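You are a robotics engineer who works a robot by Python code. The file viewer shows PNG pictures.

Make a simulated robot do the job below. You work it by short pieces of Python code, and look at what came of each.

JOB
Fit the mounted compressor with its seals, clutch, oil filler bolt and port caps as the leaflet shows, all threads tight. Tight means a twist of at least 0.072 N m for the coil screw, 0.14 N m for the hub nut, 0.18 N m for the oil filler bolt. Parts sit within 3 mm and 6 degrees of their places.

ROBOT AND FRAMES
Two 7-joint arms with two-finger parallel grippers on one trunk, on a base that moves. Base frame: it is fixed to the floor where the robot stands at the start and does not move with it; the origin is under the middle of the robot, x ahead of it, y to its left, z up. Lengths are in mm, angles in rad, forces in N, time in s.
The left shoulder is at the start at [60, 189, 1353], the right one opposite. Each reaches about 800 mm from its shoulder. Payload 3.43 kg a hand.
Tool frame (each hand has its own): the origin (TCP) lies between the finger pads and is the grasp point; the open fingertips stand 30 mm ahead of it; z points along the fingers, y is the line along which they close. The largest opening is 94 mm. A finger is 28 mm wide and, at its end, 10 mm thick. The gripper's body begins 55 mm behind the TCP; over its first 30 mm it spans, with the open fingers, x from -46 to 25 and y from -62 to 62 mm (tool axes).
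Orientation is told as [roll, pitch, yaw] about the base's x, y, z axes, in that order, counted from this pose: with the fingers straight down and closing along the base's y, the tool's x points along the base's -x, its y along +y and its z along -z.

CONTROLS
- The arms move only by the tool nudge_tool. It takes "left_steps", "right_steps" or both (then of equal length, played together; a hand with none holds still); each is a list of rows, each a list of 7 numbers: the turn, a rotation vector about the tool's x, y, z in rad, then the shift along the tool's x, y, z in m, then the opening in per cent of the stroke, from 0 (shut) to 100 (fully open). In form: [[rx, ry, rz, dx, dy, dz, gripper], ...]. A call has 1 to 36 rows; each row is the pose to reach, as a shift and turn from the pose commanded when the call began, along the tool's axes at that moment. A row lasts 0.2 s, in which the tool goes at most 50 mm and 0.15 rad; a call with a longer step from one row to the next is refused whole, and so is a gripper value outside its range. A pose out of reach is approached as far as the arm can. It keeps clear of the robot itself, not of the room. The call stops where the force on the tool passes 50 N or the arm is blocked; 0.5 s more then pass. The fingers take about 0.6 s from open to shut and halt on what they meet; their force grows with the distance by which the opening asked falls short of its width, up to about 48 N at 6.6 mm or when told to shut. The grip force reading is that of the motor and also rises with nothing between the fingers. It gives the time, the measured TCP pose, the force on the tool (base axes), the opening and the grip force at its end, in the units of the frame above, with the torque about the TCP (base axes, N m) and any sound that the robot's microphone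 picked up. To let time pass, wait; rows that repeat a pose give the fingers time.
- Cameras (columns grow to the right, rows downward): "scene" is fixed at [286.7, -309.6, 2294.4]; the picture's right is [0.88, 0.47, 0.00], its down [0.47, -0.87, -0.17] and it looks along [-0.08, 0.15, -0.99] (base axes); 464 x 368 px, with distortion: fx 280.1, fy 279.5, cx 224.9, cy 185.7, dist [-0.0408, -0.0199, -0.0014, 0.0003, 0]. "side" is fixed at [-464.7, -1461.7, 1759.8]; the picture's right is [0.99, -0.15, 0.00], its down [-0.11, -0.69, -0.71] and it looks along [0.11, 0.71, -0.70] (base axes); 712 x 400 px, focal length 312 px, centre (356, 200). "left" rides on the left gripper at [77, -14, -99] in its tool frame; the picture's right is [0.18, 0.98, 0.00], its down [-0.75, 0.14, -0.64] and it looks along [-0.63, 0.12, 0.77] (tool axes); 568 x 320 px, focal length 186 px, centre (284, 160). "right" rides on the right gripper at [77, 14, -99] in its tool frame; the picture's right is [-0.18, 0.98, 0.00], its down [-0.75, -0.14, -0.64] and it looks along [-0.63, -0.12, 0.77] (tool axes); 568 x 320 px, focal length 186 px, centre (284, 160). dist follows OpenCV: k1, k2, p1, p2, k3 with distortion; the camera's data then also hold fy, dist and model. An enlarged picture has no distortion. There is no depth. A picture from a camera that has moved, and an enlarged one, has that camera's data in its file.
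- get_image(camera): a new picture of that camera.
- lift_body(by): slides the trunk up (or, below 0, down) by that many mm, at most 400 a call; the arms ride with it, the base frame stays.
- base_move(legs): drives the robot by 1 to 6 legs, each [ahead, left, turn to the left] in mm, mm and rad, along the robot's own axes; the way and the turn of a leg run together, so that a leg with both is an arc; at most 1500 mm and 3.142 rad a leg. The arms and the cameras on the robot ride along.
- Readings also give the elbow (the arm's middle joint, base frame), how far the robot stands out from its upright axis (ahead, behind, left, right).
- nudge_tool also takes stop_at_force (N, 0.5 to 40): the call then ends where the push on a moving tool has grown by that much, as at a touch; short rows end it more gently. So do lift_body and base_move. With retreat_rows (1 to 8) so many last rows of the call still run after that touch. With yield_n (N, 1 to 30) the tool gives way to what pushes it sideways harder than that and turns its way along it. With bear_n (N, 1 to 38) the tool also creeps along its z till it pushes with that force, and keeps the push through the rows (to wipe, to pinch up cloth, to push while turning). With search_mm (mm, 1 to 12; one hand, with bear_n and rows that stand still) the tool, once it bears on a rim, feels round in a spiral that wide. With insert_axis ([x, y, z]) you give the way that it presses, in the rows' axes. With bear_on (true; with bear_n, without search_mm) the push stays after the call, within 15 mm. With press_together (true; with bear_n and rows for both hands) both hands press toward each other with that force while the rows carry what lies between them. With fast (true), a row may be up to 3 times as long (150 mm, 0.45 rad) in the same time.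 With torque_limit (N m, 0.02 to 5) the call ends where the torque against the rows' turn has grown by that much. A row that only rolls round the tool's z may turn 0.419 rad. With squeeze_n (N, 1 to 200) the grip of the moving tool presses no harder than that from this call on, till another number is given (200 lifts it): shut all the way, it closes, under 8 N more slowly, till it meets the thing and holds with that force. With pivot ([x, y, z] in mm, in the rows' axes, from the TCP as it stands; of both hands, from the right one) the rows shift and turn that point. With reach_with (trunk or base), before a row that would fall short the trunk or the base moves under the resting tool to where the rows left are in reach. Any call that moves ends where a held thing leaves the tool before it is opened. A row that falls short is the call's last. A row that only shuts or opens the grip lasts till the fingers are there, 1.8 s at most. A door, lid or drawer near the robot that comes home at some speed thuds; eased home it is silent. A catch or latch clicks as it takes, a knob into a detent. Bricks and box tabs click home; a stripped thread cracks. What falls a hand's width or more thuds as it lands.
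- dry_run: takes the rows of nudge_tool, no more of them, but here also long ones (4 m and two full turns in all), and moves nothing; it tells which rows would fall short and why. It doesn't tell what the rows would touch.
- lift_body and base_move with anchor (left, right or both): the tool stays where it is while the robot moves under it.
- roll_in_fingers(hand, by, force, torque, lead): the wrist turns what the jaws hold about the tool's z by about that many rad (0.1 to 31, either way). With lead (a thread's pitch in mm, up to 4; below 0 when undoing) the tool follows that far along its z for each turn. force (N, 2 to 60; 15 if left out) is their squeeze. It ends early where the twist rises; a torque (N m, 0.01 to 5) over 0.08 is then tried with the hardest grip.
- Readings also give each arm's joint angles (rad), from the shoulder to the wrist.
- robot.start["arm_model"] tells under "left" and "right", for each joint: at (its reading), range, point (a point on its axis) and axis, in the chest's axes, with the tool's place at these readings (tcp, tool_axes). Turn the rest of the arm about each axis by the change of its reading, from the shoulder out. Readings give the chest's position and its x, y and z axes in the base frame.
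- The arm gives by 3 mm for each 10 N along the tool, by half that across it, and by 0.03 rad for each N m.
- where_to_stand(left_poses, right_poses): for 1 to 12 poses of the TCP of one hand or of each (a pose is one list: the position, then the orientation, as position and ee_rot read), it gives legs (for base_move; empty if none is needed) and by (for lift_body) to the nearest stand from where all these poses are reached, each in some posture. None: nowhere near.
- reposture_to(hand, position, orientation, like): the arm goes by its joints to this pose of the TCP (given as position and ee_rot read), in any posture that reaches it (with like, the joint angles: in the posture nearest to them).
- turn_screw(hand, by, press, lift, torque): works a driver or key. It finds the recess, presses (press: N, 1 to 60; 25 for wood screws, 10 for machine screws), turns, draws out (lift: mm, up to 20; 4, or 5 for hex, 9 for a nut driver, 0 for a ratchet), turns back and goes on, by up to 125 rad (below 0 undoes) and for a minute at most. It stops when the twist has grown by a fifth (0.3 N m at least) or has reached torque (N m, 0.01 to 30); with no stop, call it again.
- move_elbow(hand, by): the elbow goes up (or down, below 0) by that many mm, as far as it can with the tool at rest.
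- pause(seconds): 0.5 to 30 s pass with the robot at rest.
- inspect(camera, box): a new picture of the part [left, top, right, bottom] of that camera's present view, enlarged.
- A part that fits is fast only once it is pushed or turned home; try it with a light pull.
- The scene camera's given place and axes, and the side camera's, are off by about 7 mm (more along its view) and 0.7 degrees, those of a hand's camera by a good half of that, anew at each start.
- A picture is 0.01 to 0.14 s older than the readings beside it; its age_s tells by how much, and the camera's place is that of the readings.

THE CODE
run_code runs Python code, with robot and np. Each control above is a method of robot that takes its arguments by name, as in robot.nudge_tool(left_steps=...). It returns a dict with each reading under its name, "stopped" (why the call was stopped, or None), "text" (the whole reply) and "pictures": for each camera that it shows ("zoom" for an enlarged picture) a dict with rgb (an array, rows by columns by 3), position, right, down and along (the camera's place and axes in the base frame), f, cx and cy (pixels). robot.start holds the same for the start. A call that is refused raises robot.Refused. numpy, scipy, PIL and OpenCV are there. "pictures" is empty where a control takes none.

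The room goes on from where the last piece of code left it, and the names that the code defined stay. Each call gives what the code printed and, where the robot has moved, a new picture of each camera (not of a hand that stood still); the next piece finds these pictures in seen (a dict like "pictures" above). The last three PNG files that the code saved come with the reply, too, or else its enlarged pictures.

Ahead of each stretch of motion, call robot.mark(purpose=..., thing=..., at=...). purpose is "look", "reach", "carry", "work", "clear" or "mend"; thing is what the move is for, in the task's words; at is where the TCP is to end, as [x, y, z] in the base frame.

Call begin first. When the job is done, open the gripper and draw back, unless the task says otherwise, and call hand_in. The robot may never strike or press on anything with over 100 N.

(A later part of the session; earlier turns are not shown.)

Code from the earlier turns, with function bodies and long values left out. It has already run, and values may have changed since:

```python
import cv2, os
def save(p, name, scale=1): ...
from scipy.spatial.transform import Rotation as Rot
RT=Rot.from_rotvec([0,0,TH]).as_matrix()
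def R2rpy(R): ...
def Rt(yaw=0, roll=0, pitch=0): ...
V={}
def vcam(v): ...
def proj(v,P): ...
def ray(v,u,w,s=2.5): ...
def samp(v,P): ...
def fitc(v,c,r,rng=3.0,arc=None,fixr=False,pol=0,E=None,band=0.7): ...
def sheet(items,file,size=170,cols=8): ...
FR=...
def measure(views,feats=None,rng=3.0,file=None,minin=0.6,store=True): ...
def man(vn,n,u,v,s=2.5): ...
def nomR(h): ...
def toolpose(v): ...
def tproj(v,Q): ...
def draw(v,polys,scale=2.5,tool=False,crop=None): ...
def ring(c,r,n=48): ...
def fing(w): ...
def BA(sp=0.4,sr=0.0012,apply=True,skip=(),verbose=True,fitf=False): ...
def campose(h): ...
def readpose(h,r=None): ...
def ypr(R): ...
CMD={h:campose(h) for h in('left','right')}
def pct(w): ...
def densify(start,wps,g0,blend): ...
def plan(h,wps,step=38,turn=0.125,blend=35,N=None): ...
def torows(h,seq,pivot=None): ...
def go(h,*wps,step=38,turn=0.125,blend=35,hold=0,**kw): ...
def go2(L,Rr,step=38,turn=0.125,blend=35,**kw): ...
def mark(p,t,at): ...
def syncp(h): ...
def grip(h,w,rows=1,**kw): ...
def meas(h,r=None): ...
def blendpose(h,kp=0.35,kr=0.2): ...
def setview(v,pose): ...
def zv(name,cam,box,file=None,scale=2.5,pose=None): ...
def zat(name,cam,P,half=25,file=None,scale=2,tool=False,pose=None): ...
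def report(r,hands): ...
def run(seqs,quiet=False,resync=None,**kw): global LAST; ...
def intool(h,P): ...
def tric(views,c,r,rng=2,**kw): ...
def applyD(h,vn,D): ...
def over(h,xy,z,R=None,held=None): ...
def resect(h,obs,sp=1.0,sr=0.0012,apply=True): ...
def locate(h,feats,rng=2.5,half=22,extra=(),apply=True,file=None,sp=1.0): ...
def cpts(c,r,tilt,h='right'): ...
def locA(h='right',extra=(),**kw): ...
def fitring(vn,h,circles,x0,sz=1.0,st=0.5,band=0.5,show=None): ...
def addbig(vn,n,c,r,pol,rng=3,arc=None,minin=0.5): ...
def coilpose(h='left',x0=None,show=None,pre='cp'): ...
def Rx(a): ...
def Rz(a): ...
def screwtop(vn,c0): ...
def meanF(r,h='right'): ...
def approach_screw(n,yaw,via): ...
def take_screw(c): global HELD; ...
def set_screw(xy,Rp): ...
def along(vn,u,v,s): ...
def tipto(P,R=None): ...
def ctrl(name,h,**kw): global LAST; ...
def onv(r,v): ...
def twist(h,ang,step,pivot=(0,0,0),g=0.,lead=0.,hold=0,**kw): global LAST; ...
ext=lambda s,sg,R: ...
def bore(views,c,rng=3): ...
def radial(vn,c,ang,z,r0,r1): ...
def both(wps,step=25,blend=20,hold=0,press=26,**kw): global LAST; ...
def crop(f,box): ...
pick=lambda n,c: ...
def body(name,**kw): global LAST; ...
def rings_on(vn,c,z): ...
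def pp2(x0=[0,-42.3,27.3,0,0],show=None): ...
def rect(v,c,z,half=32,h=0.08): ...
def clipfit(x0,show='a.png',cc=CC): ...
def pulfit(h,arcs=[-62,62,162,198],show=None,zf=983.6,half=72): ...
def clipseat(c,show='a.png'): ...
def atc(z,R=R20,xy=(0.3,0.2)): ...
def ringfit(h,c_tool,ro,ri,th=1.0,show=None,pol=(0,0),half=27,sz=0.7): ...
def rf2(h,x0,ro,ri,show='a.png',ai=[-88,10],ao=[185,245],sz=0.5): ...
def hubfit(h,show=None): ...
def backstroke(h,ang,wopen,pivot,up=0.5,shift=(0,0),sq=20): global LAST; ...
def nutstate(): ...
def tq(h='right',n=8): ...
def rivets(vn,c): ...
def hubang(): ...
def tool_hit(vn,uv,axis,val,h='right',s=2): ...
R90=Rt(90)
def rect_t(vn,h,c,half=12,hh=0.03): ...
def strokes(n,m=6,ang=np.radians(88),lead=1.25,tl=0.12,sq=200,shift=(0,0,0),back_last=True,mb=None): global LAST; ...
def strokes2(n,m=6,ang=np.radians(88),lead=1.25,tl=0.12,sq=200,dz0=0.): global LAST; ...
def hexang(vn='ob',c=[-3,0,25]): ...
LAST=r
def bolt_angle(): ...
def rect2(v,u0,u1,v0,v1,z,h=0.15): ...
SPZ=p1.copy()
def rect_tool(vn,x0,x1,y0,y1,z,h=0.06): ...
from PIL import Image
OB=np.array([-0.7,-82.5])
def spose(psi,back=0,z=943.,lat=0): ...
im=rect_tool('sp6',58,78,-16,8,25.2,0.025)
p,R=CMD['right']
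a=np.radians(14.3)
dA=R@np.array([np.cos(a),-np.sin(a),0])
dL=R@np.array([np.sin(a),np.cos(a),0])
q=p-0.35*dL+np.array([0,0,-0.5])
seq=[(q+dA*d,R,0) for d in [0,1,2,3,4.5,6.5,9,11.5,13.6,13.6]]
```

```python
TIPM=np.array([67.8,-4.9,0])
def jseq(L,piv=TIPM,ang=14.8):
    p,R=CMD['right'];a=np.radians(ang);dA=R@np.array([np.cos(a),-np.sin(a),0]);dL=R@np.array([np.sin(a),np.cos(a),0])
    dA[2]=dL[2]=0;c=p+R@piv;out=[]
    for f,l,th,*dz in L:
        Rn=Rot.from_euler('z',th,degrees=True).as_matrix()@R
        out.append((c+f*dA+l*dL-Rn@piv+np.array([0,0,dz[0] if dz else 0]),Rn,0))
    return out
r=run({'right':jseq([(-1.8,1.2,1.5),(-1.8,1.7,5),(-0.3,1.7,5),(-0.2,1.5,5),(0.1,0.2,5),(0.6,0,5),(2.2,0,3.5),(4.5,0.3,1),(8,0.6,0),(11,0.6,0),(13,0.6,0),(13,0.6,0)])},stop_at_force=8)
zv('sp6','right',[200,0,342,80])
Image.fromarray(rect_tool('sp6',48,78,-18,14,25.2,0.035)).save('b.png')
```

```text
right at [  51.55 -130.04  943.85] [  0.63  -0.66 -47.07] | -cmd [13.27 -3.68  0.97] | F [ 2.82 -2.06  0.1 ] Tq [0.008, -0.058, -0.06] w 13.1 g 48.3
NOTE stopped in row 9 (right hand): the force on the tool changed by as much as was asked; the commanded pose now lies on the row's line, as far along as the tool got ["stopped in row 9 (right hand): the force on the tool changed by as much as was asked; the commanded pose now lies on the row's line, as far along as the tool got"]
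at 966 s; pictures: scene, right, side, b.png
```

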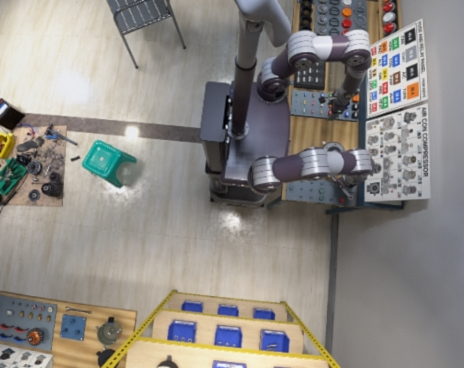

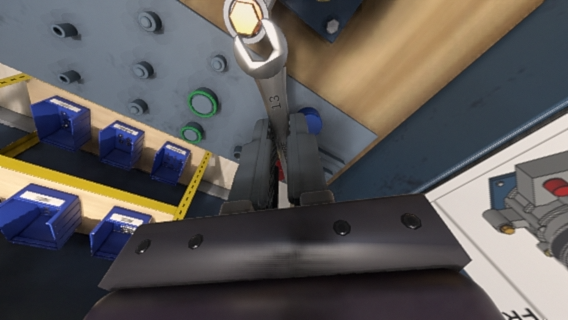

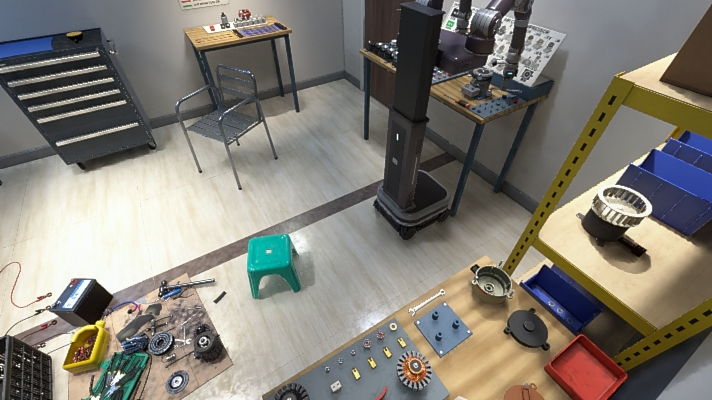

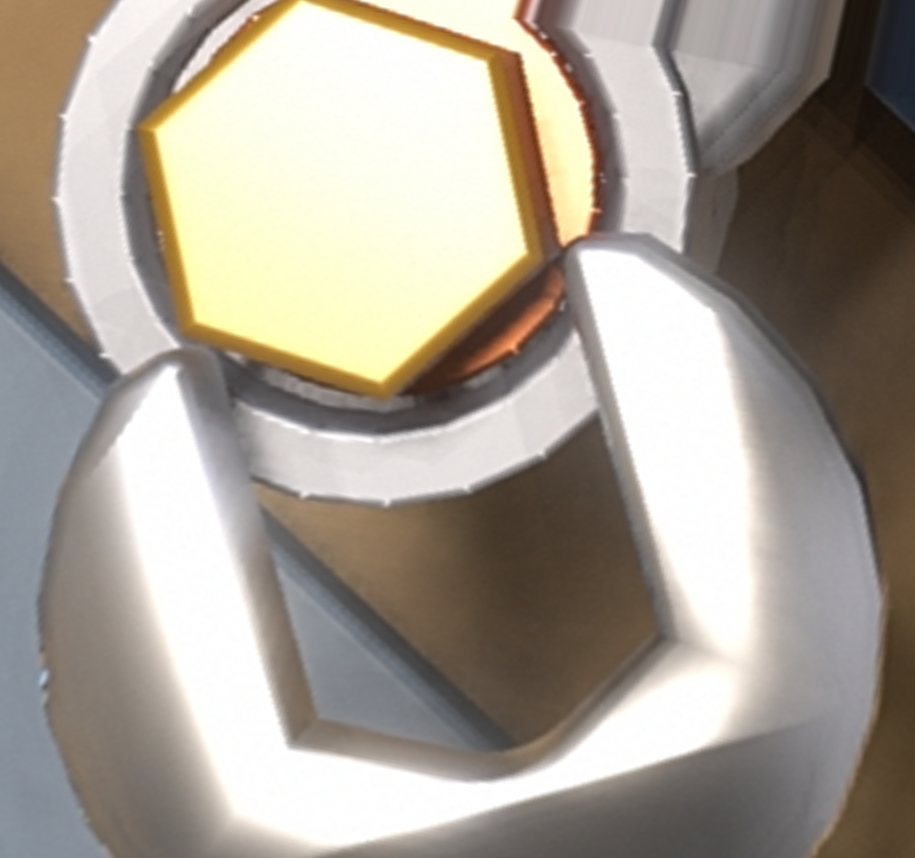

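```python
BAX=np.array([71.25,-6.15,0])
def boltang(name='sb',file=None):
    zv(name,'right',[200,0,306,60])
    im=rect_tool(name,62,79,-15,3,27,0.025).astype(np.float32)
    if file: Image.fromarray(rect_tool(name,56,80,-19,9,27,0.03)).save(file)
    m=((im[...,0]-im[...,2])/(im.sum(-1)+1)>0.08)&(im[...,1]/(im[...,0]+1)>0.85)&(im[...,0]>215)
    n,lab,st,cen=cv2.connectedComponentsWithStats(m.astype(np.uint8));k=1+st[1:,4].argmax();m=(lab==k)
    mm=cv2.GaussianBlur(m.astype(np.float32),(0,0),4);gx=cv2.Sobel(mm,cv2.CV_32F,1,0);gy=cv2.Sobel(mm,cv2.CV_32F,0,1)
    Y,X=np.mgrid[:m.shape[0],:m.shape[1]];w=np.hypot(gx,gy)*(Y>200)
    a=-np.degrees(np.angle((w*np.exp(6j*np.arctan2(gy,gx))).sum())/6)
    ps=np.mean([ypr(campose('right')[1])[2] for i in range(2)])
    print('hex in tool',round(a,2),'bench',round((180+ps+a)%60,2),'area',round(st[k,4]*.025**2,1),'cen',(79-cen[k][1]*.025).round(2),(-15+cen[k][0]*.025).round(2))
def btq(r):
    R=meas('right',r)[1];F=meanF(r)-F0;Tq=RT.T@np.array(r['right_torque']);rr=R@BAX/1000
    print('F',F,'torque about bolt',round(Tq[2]-0.01-np.cross(rr,F)[2],3))
F0=np.array([-0.2,-0.4,0.3])
boltang()
mark('work','tighten the oil filler bolt',CMD['right'][0])
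r=run({'right':jseq([(0.8,0,0),(1.6,0,0),(1.6,0,-3),(1.6,0,-6),(1.6,0,-9),(1.6,0,-12),(1.6,0,-12),(1.6,0,-12),(1.6,0,-12)],piv=BAX)})
btq(r);boltang(file='b.png')
```

```text
hex in tool 11.59 bench 24.53 area 96.7 cen 70.2 -6.83
right at [  40.37 -140.93  944.15] [  0.82  -0.57 -59.36] | -cmd [ 1.31 -1.76  0.3 ] | F [ 5.19 -3.4  -1.2 ] Tq [-0.132, -0.183, -0.18] w 13.1 g 48.4
F [ 5.37 -2.93 -1.32] torque about bolt 0.0
hex in tool 23.84 bench 24.34 area 88.0 cen 69.88 -6.89
at 968 s; pictures: scene, right, side, b.png
```

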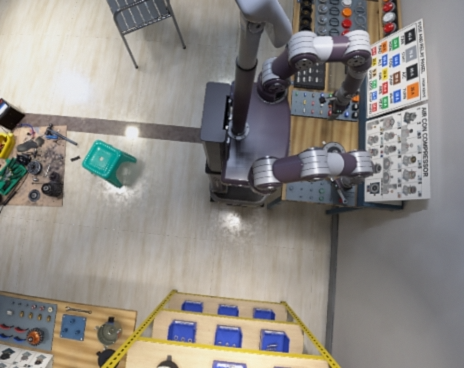

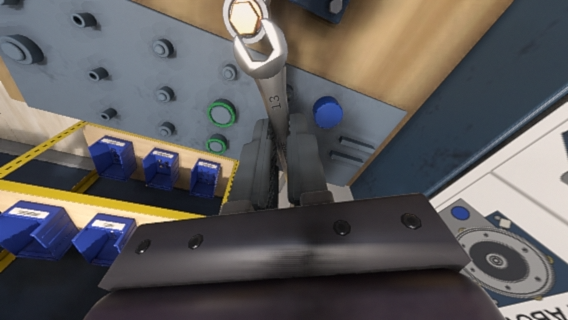

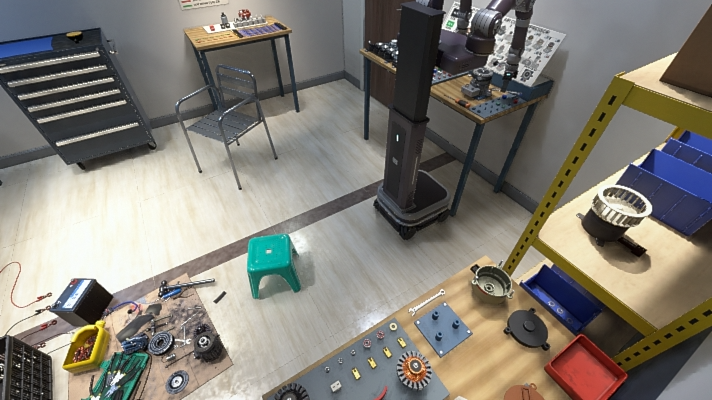

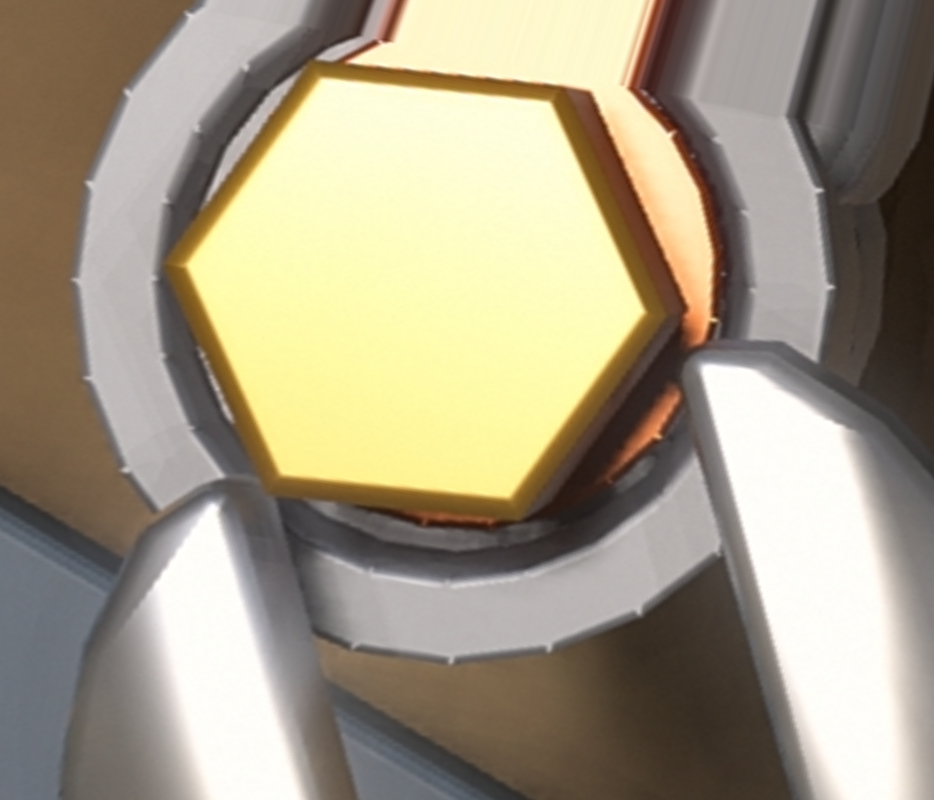

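```python
g=globals()
names=list(g.keys())
for n in ['PV','WO','MM','tb','ang','Rend','tl','i0','i1','m','Rb','pb','SPZ','psp']:
    v=g[n]
    if isinstance(v,np.ndarray) and v.size>20: print(n,v.shape)
    elif isinstance(v,np.ndarray) and v.shape==(3,3): print(n,ypr(v))
    else: print(n,v)
v=V['ob'];print(toolpose(v)[0],ypr(toolpose(v)[1]));save(v,'a.png',2)
print(list(V.keys())[-25:])
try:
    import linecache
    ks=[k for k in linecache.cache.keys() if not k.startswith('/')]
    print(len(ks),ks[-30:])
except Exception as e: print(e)
```

```text
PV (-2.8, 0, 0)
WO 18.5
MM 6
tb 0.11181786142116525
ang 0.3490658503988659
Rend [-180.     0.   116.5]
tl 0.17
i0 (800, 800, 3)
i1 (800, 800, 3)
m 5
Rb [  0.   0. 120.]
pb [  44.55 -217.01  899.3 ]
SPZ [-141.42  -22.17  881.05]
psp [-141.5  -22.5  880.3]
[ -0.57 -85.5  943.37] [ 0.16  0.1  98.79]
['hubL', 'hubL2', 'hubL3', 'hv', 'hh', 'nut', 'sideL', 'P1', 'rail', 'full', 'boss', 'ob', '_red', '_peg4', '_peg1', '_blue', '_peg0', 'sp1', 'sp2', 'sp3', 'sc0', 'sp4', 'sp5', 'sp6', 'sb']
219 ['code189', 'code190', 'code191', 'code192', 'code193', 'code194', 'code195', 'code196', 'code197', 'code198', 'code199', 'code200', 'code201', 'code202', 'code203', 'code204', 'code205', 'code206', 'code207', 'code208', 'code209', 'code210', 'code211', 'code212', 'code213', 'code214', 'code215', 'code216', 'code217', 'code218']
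at 968 s; pictures: a.png
```

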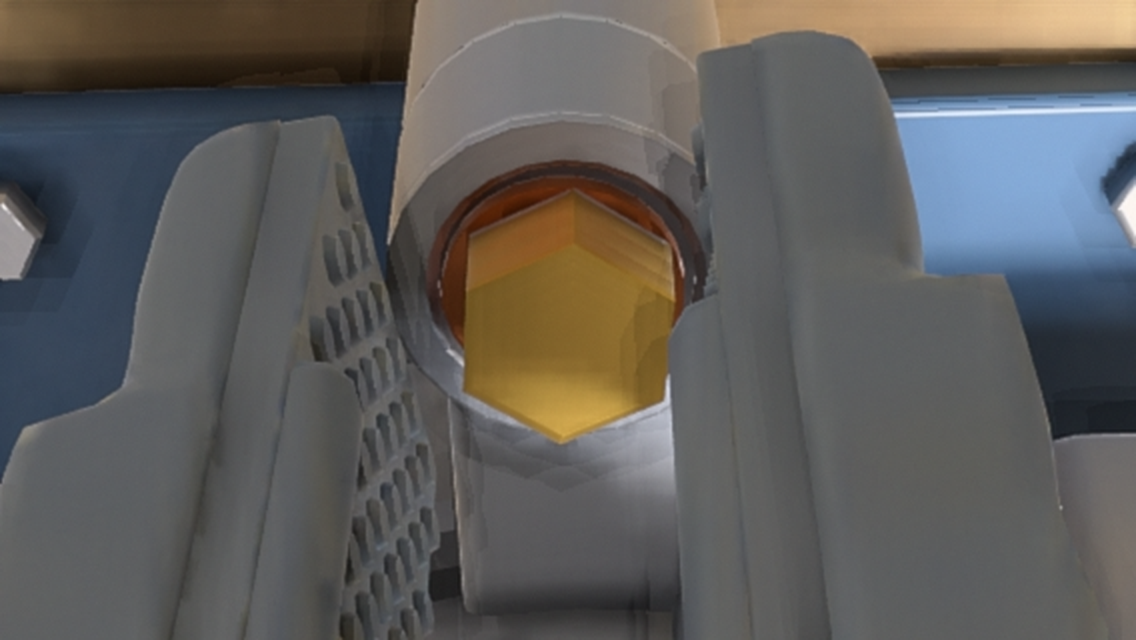

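```python
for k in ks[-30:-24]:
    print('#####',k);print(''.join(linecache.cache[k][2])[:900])
p,R=CMD['right'];a=np.radians(14.8);dA=R@np.array([np.cos(a),-np.sin(a),0]);dA[2]=0
mark('carry','spanner back to its place',SPZ)
r=go('right',(p-14*dA+[0,0,3],R,0),(np.array([35,-165,962.]),Rt(-37),0),(np.array([-65,-185,972.]),Rt(33),0),(np.array([-135,-130,972.]),Rt(84),0),(np.array([-141.4,-24,950.]),Rt(90),0),(SPZ+[0,0,9],R90,0))
zv('sp7','right',[170,0,400,130])
a=robot.get_image(camera='right')['pictures']['right']['rgb']
locate('right',['bolt1'],apply=False) if 'bolt1' in FR else None
Image.fromarray(np.hstack([rect2('sp3',-200,-90,-125,-30,849.5,0.15),rect2('sp7',-200,-90,-125,-30,849.5,0.15)])).save('b.png')
```

```text
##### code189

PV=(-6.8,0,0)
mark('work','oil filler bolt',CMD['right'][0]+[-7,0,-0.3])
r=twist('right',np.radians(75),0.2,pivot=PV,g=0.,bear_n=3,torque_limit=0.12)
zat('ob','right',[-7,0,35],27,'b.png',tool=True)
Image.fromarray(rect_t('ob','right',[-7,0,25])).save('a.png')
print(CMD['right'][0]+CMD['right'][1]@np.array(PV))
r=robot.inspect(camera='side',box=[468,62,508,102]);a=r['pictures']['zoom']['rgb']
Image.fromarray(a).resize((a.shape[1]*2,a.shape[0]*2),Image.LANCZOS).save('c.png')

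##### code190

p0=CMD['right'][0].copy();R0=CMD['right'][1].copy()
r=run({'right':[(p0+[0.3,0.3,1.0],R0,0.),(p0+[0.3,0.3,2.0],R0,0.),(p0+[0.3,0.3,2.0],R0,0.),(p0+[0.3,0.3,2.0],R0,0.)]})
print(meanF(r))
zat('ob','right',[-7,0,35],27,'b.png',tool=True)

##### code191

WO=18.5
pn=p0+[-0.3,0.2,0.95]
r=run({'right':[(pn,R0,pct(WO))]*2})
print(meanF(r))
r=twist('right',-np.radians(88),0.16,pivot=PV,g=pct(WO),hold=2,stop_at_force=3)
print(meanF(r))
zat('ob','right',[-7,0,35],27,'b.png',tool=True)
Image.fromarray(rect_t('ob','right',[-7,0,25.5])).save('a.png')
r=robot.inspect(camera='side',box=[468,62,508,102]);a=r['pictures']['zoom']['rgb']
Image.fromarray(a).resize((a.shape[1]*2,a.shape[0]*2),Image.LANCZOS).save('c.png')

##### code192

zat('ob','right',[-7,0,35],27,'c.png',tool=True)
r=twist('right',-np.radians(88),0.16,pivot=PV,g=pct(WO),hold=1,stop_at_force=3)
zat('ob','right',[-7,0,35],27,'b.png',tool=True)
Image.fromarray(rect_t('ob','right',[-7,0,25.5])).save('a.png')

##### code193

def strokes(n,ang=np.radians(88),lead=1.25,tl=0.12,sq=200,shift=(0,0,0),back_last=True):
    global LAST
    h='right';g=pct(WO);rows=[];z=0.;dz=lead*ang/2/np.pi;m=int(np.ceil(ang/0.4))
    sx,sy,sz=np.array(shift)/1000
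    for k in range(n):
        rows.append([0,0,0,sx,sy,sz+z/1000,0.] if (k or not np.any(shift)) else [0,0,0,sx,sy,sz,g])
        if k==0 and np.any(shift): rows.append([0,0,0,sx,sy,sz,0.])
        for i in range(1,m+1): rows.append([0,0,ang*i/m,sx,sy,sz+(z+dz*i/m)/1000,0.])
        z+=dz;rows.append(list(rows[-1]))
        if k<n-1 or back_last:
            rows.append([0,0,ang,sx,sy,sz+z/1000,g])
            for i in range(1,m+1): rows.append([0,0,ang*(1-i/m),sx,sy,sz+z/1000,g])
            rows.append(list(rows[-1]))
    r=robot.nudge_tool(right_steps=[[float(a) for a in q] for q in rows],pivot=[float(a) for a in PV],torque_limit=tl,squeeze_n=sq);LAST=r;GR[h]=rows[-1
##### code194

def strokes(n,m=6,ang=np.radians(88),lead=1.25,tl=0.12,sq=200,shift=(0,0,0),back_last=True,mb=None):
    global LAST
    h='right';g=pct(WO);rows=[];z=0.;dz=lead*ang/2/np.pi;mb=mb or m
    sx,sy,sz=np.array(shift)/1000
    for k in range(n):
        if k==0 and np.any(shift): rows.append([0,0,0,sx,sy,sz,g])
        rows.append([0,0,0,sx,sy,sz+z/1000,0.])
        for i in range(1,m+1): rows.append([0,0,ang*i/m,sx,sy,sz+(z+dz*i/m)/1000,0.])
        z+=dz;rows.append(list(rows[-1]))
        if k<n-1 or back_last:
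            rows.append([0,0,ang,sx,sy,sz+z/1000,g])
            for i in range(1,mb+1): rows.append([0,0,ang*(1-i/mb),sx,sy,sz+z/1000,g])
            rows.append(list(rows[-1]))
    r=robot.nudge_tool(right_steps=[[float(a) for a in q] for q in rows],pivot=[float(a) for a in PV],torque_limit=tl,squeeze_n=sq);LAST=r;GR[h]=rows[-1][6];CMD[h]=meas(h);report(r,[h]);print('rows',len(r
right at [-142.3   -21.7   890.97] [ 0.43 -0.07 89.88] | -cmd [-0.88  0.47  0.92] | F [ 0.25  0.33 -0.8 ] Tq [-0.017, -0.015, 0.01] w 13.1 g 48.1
at 974 s; pictures: scene, right, side, b.png
```

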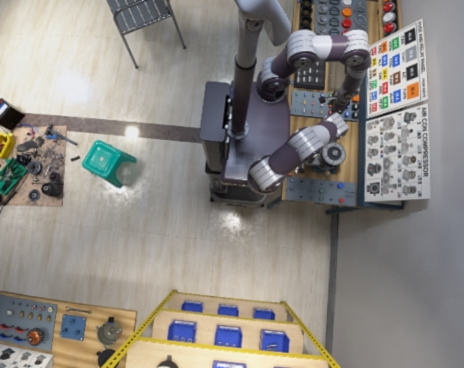

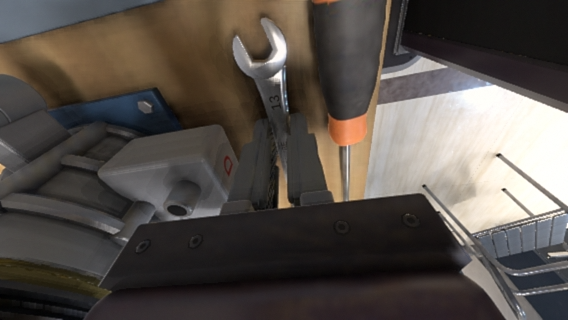

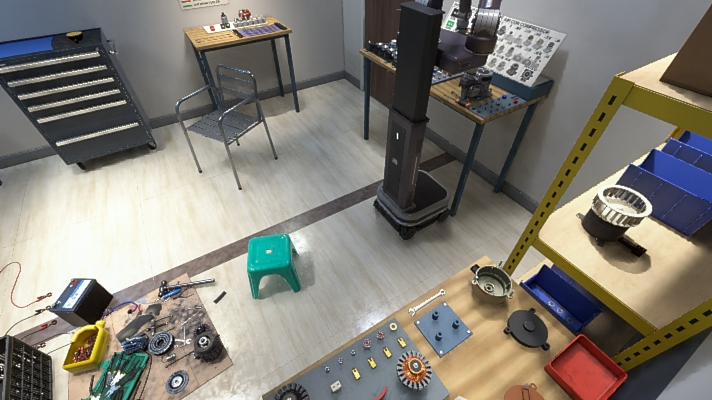

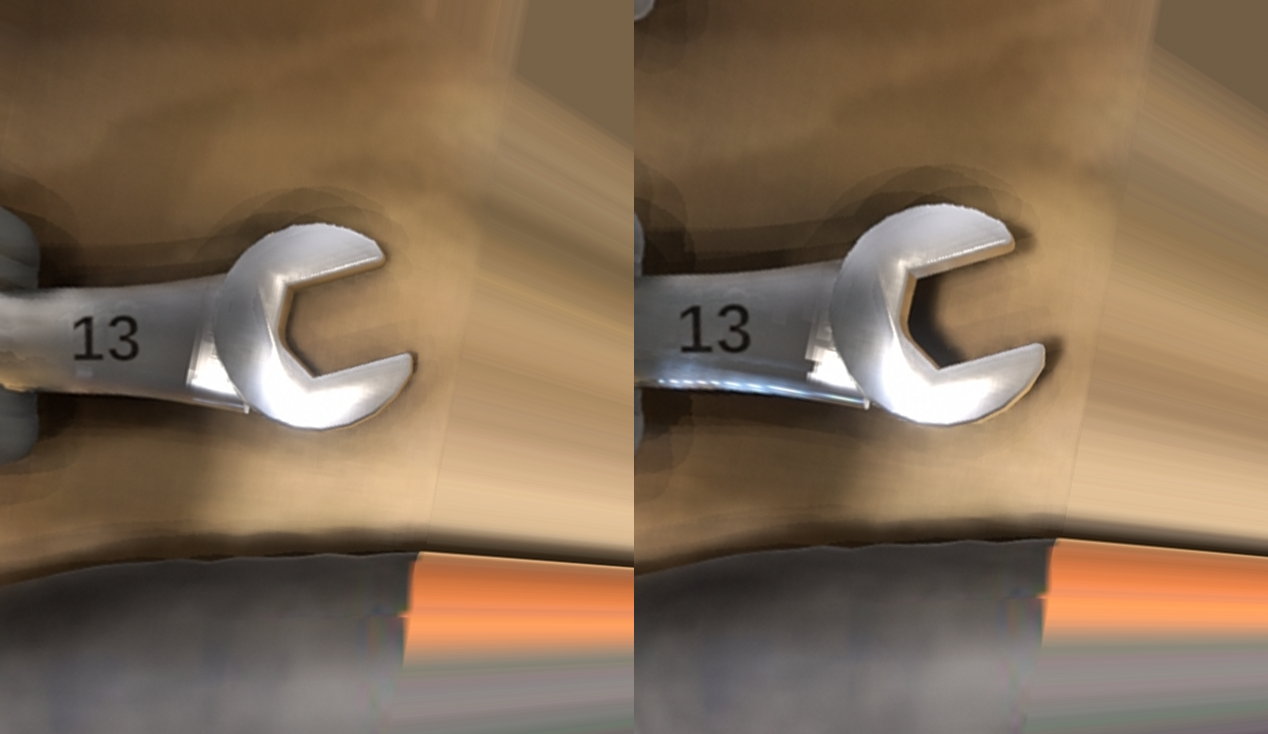

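```python
r=run({'right':[(SPZ+[0,0,d],R90,0) for d in [6,3.5,2,1.2,0.4,-0.4,-1.2,-2,-2.8]]},stop_at_force=3)
p0=CMD['right'][0].copy();R0=CMD['right'][1].copy()
mark('clear','spanner',p0+[0,0,60])
r=run({'right':[(p0,R0,pct(20))]*2})
PV=np.array([-4.,0,0]);RB=Rt(115);pb=np.r_[OB-(RB@PV)[:2],942]
mark('reach','oil filler bolt',pb)
r=go('right',(p0+[0,-4,55],R90,pct(20)),([-125,-85,962],R90,pct(20)),([-35,-115,966],Rt(108),pct(19)),(pb+[0,-8,19],RB,pct(19)),(pb+[0,-1,10],RB,pct(19)),step=32,blend=18)
zat('ob','right',[OB[0],OB[1],915],27,'a.png')
Image.fromarray(rect('ob',OB,917.2,14,0.04)).save('b.png')
```

```text
right at [-142.53  -22.14  880.46] [ 0.41 -0.01 89.81] | -cmd [-1.11  0.03  2.21] | F [-0.41  0.06  0.6 ] Tq [-0.109, 0.025, 0.01] w 13.1 g 48.3
right at [-142.45  -21.61  879.91] [ 0.04  0.06 89.91] | -cmd [-1.03  0.56  1.66] | F [-0.92 -0.37  0.9 ] Tq [-0.021, -0.024, 0.02] w 20.4 g 0.0
right at [  0.58 -87.77 952.15] [  0.16  -0.32 114.9 ] | -cmd [-0.41 -0.64  0.15] | F [ 0.23  0.55 -0.4 ] Tq [-0.024, 0.021, -0.02] w 20.1 g 0.1
at 980 s; pictures: scene, right, side, a.png, b.png
```

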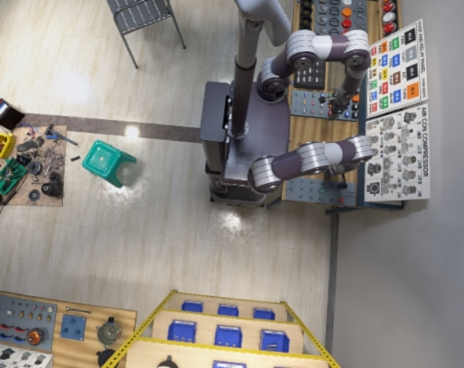

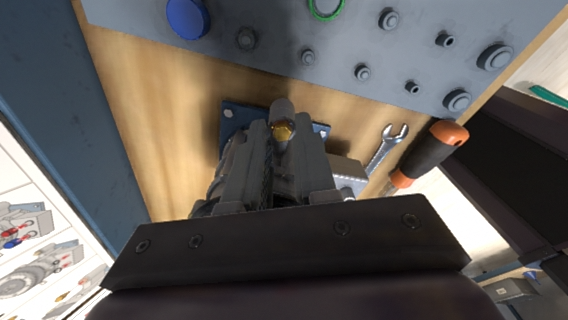

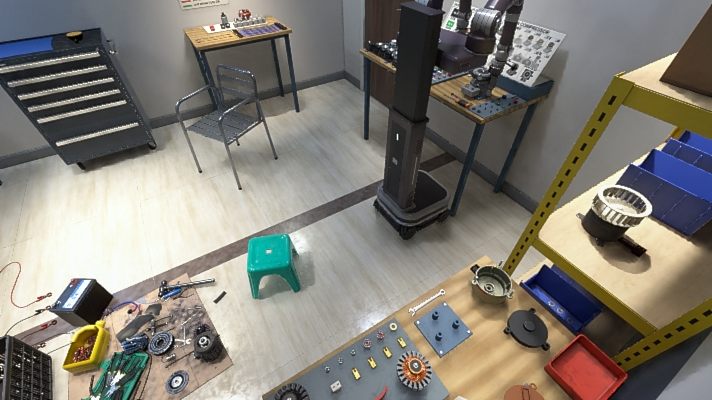

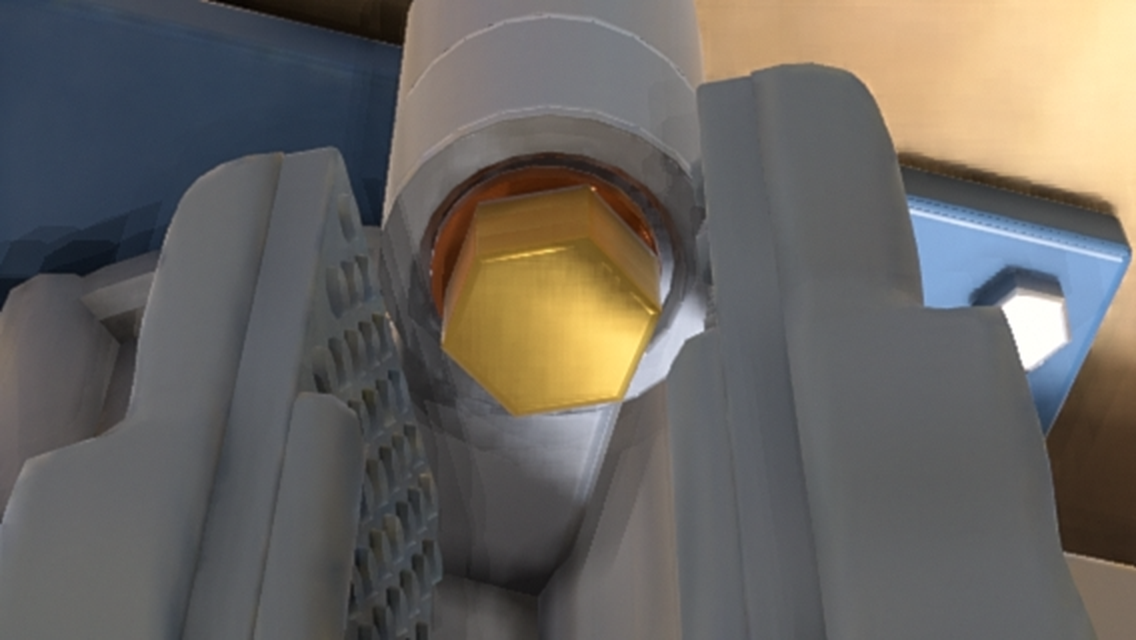

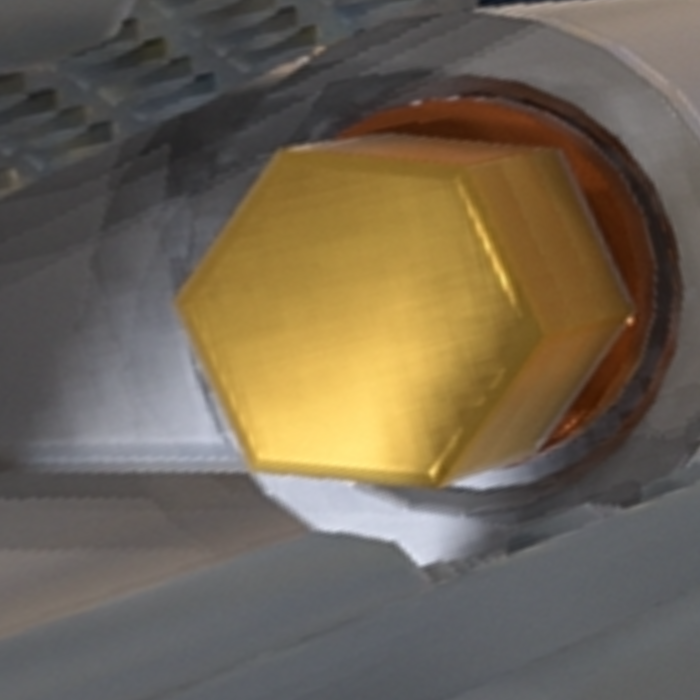

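```python
OB2=np.array([0.6,-82.86]);pb=np.r_[OB2-(RB@PV)[:2],941.5]
r=run({'right':[(pb+[0,0,d],RB,pct(18.5)) for d in [8,5,3,2,1.2,0.4,-0.4,-1.2,-2,-2.8]]},stop_at_force=2.5)
zat('ob','right',[-4,0,30],27,'a.png',tool=True)
Image.fromarray(rect_t('ob','right',[-4,0,24.5])).save('b.png')
```

```text
right at [  2.48 -86.59 941.73] [  0.29  -0.32 114.88] | -cmd [ 0.19 -0.1   3.03] | F [-0.45  0.73  0.5 ] Tq [0.009, -0.004, 0.01] w 18.5 g 0.1
NOTE stopped in row 10 (right hand): the force on the tool changed by as much as was asked; the commanded pose now lies on the row's line, as far along as the tool got ["stopped in row 10 (right hand): the force on the tool changed by as much as was asked; the commanded pose now lies on the row's line, as far along as the tool got"]
at 982 s; pictures: scene, right, side, a.png, b.png
```

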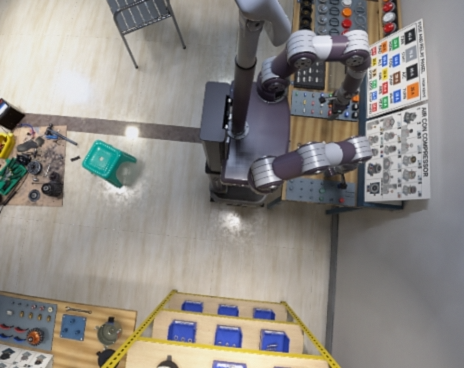

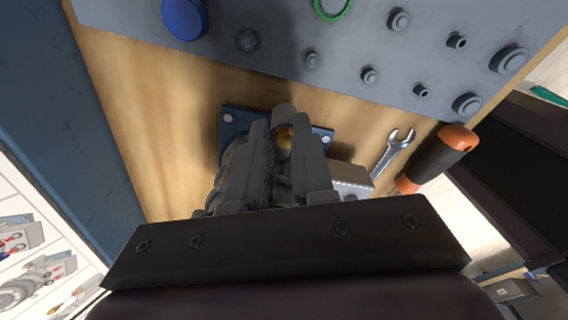

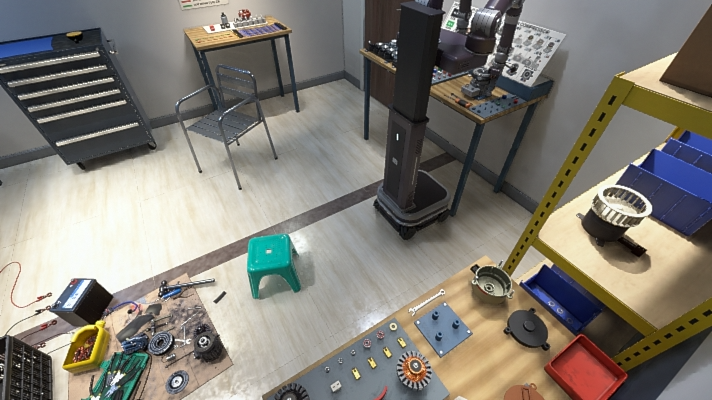

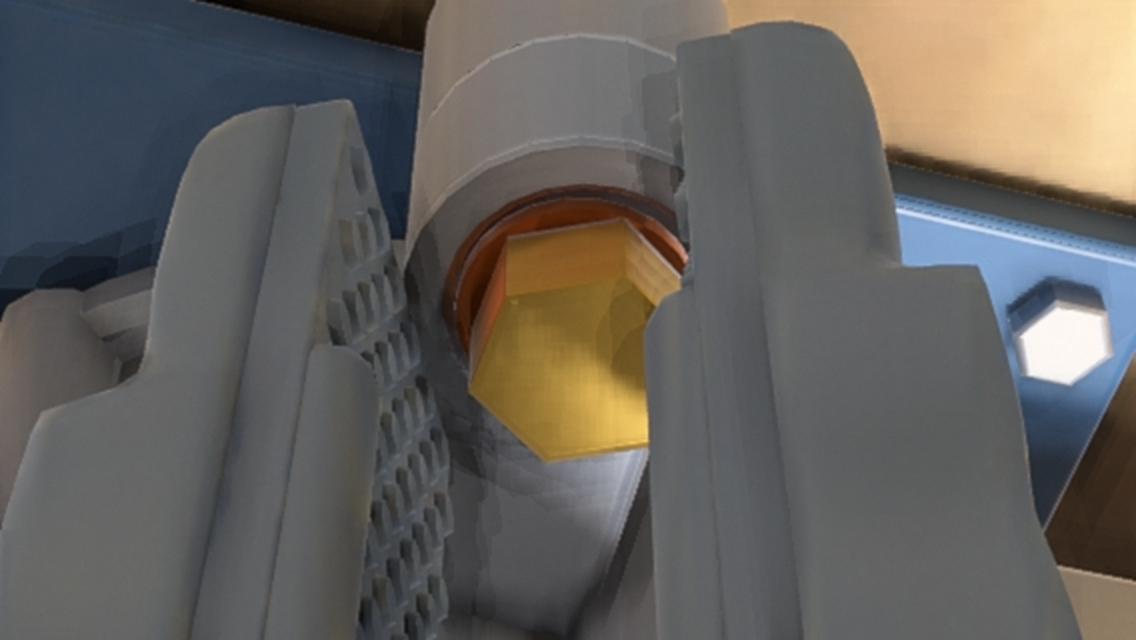

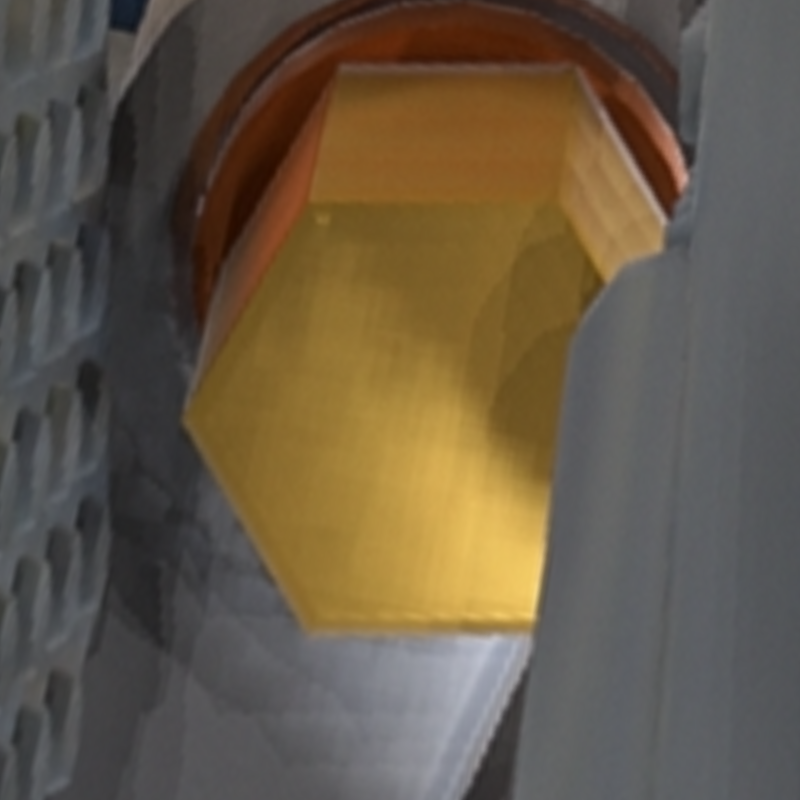

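```python
p0,R0=CMD['right'];p1=p0+R0@np.array([0,0.8,0])+[0,0,0.4]
r=run({'right':[(p1,R0,pct(18.5)),(p1,R0,0.),(p1,R0,0.),(p1,R0,0.)]},squeeze_n=200)
print(meanF(r));PV=np.array([-4.4,0,0])
b0=bolt_angle()
mark('work','oil filler bolt',CMD['right'][0])
r=twist('right',np.radians(57),0.34,pivot=PV,g=0.,torque_limit=0.27)
b1=bolt_angle()
Image.fromarray(rect_t('ob','right',[-4,0,24.5])).save('b.png')
```

```text
right at [  1.32 -87.13 941.37] [  0.28  -0.28 114.94] | -cmd [-0.43 -0.21 -0.77] | F [ 1.78  1.63 -2.8 ] Tq [-0.045, -0.003, 0.05] w 13.5 g 48.0
[0.34 0.49 2.44]
  hex in tool 30.0 bolt angle 24.9
right at [ -3.   -86.72 941.59] [ 0.03  0.14 57.8 ] | -cmd [0. 0. 0.] | F [-0.91 -2.66  8.2 ] Tq [0.043, 0.101, 0.12] w 13.1 g 47.6
turned deg 57.14 dz 0.22 t 984.7
  hex in tool -27.0 bolt angle 24.8
at 985 s; pictures: scene, right, side, b.png
```

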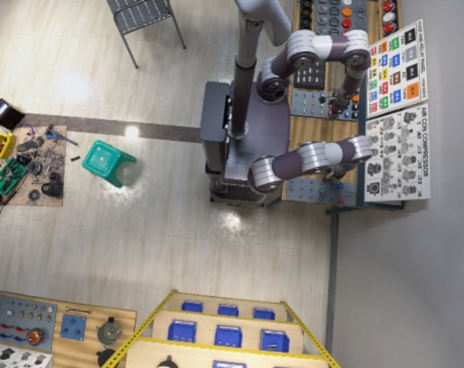

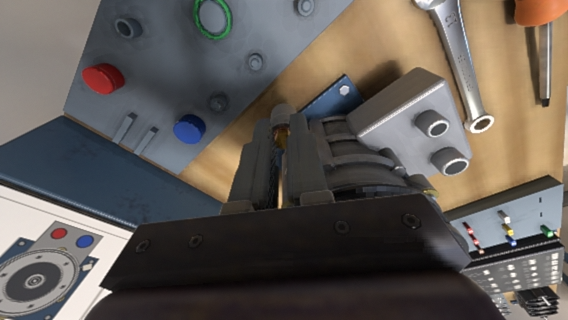

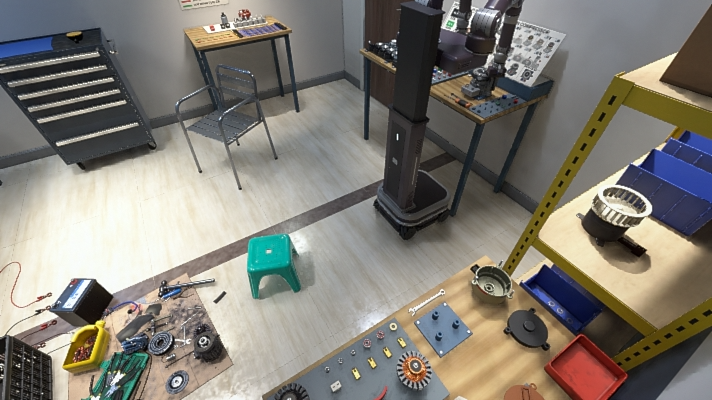

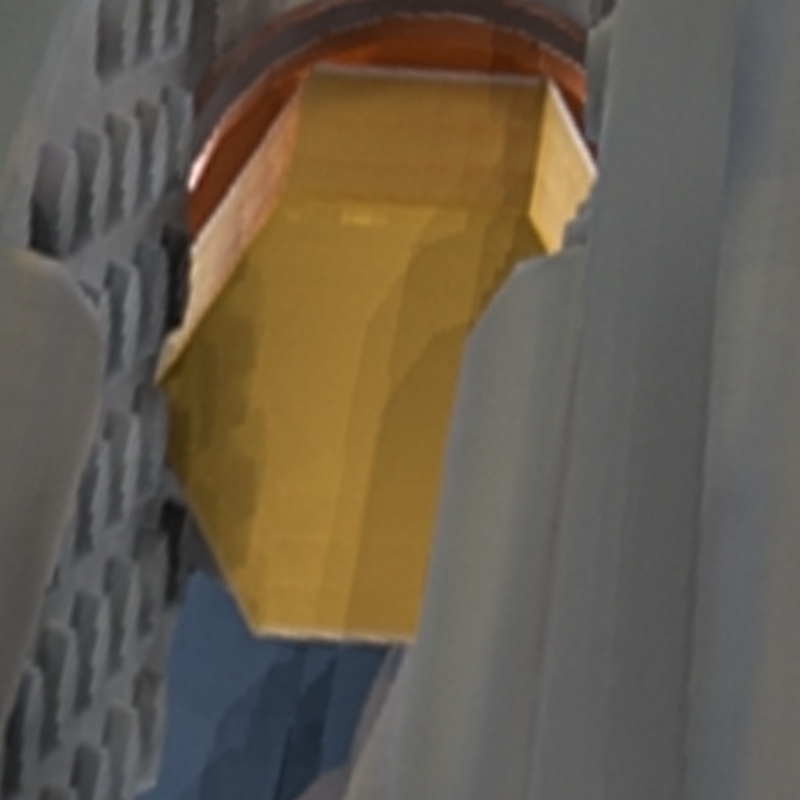

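```python
p0,R0=CMD['right'];ax=p0+R0@np.array([-4.4,0,0]);print(ax)
R1=Rt(100);p1=np.r_[ax[:2],p0[2]+0.9]
seq=[(p0+[0,0,0.3],R0,pct(18.5))]
for k in np.linspace(0,1,7)[1:]:
    Rk=Rt(57.8+k*42.2);seq.append((np.r_[(ax-Rk@np.array([-4.4*(1-k),0,0]))[:2],p0[2]+0.3+0.6*k],Rk,pct(18.5)))
seq+=[seq[-1]]*2
r=run({'right':seq},stop_at_force=6);print(meanF(r))
zat('ob','right',[0,0,30],27,tool=True)
Image.fromarray(rect_t('ob','right',[0,0,25.3])).save('b.png')
```

```text
[ -0.66 -83.   941.58]
right at [ -2.79 -86.73 941.59] [ 0.05  0.19 57.67] | -cmd [-2.13 -3.73 -0.89] | F [-0.13 -0.05  0.2 ] Tq [-0.026, -0.011, -0.01] w 18.8 g 0.2
NOTE stopped in row 1 (right hand): the force on the tool changed by as much as was asked; the commanded pose now lies on the row's line, as far along as the tool got ["stopped in row 1 (right hand): the force on the tool changed by as much as was asked; the commanded pose now lies on the row's line, as far along as the tool got"]
Traceback (most recent call last):
  File "code224", line 7, in <module>
    r=run({'right':seq},stop_at_force=6);print(meanF(r))
                                               ~~~~~^^^
  File "code52", line 2, in meanF
    def meanF(r,h='right'): return RT.T@np.array(r[h+'_mean force'])
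                                                 ~^^^^^^^^^^^^^^^^^
KeyError: 'right_mean force'
at 986 s; pictures: scene, right, side
```

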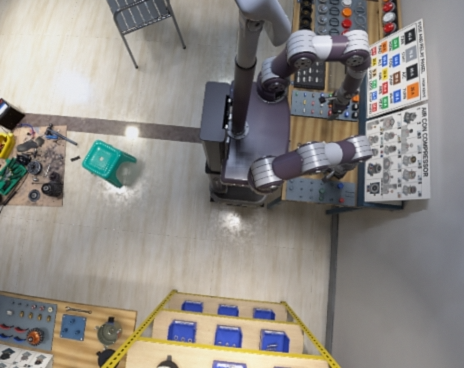

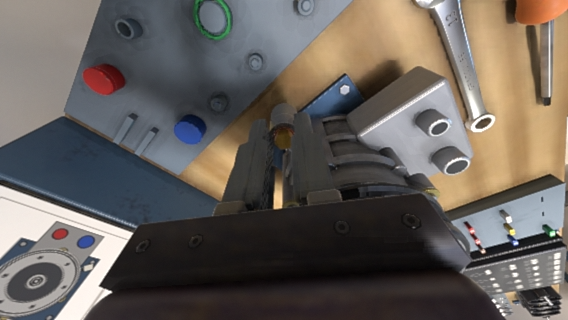

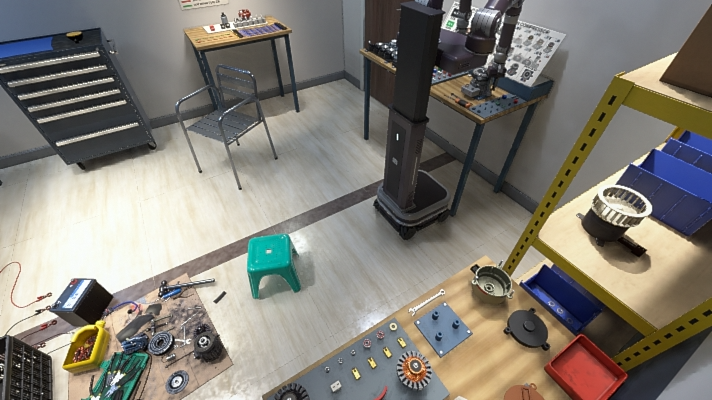

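```python
r=run({'right':seq[1:]},stop_at_force=6)
zat('ob','right',[0,0,30],27,tool=True)
Image.fromarray(rect_t('ob','right',[0,0,25.3])).save('b.png')
```

```text
right at [ -0.41 -83.46 943.36] [ -0.06  -0.07 100.4 ] | -cmd [ 0.25 -0.46  0.87] | F [ 0.41 -0.06  0.5 ] Tq [-0.018, 0.008, -0.02] w 18.8 g 0.0
at 987 s; pictures: scene, right, side, b.png
```

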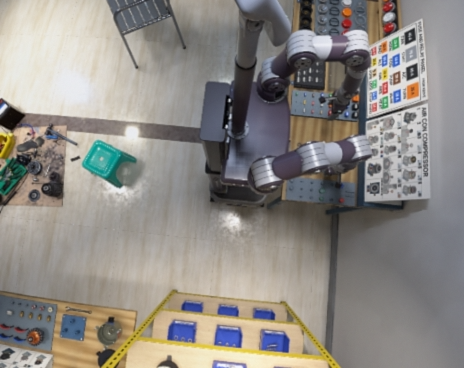

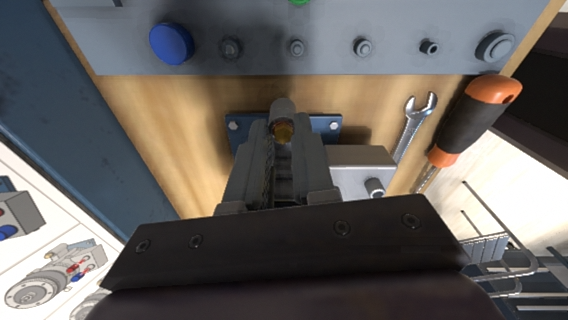

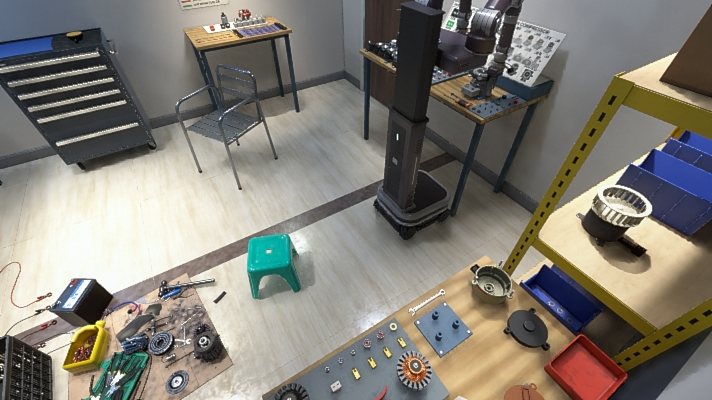

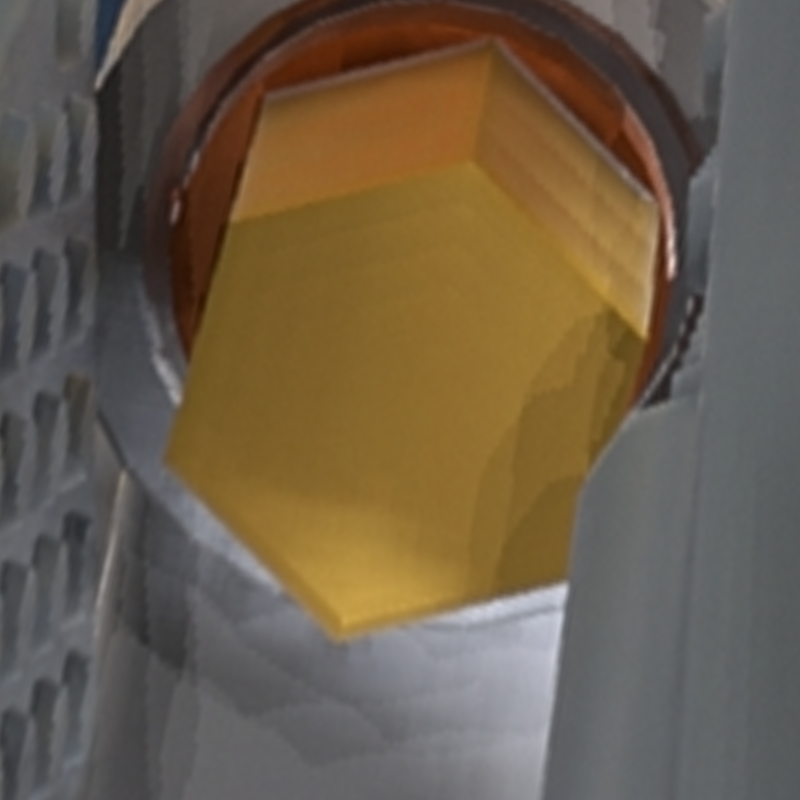

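```python
p0,R0=CMD['right'];p1=p0+R0@np.array([-0.3,0.1,0])+[0,0,-0.7]
r=run({'right':[(p1,R0,pct(18.5)),(p1,R0,0.),(p1,R0,0.),(p1,R0,0.)]},squeeze_n=200);print(meanF(r))
def bolt_angle(x=0):
    zat('ob','right',[x,0,30],27,tool=True);a=hexang('ob',[x,0,25]);y=ypr(meas('right')[1])[2];b=(y-a)%60;print('  hex in tool',round(float(a),1),'bolt angle',round(float(b),1));return b
bolt_angle()
r=twist('right',np.radians(20),0.12,g=0.,torque_limit=0.22)
bolt_angle()
print(r['text'])
Image.fromarray(rect_t('ob','right',[0,0,25])).save('b.png')
```

```text
right at [ -0.64 -82.85 941.88] [ -0.02  -0.05 100.29] | -cmd [ 0.17 -0.13  0.09] | F [2.44 0.38 0.8 ] Tq [-0.057, -0.084, -0.01] w 13.4 g 47.8
[ 2.07 -0.27  0.57]
  hex in tool 15.9 bolt angle 24.3
right at [ -0.74 -83.09 941.76] [ 0.04  0.03 93.02] | -cmd [0. 0. 0.] | F [-1.88 -0.07  2.1 ] Tq [0.027, -0.218, -0.08] w 12.9 g 48.1
NOTE stopped in row 3 (right hand): the torque grew by the amount asked; the commanded pose is now the measured one ['stopped in row 3 (right hand): the torque grew by the amount asked; the commanded pose is now the measured one']
turned deg 7.27 dz -0.12 t 989.5
  hex in tool 8.1 bolt angle 24.9
time: 989.5
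left_position: [453.9, 426.6, 1053.2]
left_ee_rot: [-0.003, -0.004, 0.403]
left_ft_force: [0.7, 0.0, -0.2]
left_torque: [-0.03, 0.01, -0.01]
left_grip_width: 69.8
left_grip_force: 0.0
left_joint angles: [0.094, 0.38, 0.89, 1.625, 0.016, 0.241, -0.103]
left_elbow: [364.7, 376.0, 1513.0]
right_position: [600.4, 184.9, 941.9]
right_ee_rot: [0.001, 0.0, 2.026]
right_ft_force: [-1.7, -0.8, 2.1]
right_torque: [0.11, -0.19, -0.08]
right_grip_width: 12.9
right_grip_force: 48.1
right_joint angles: [-0.342, 1.023, 0.501, 1.419, -0.002, 0.197, -1.286]
right_elbow: [533.7, 123.2, 1407.4]
right joints allow a turn about the tool's z of: [4.189, -1.571]
trunk travel left (down, up): [-923.0, 67.0]
robot x, y, heading: [182.9, 79.0, 0.399]
stands out: [473.0, 263.0, 269.0, 272.0]
chest position: [187.9, 77.7, 1351.8]
chest axes: [[0.9226, 0.3859, -0.002], [-0.3859, 0.9226, -0.0004], [0.0017, 0.0012, 1.0]]
stopped in row 3 (right hand): the torque grew by the amount asked; the commanded pose is now the measured one
at 989 s; pictures: scene, right, side, b.png
```

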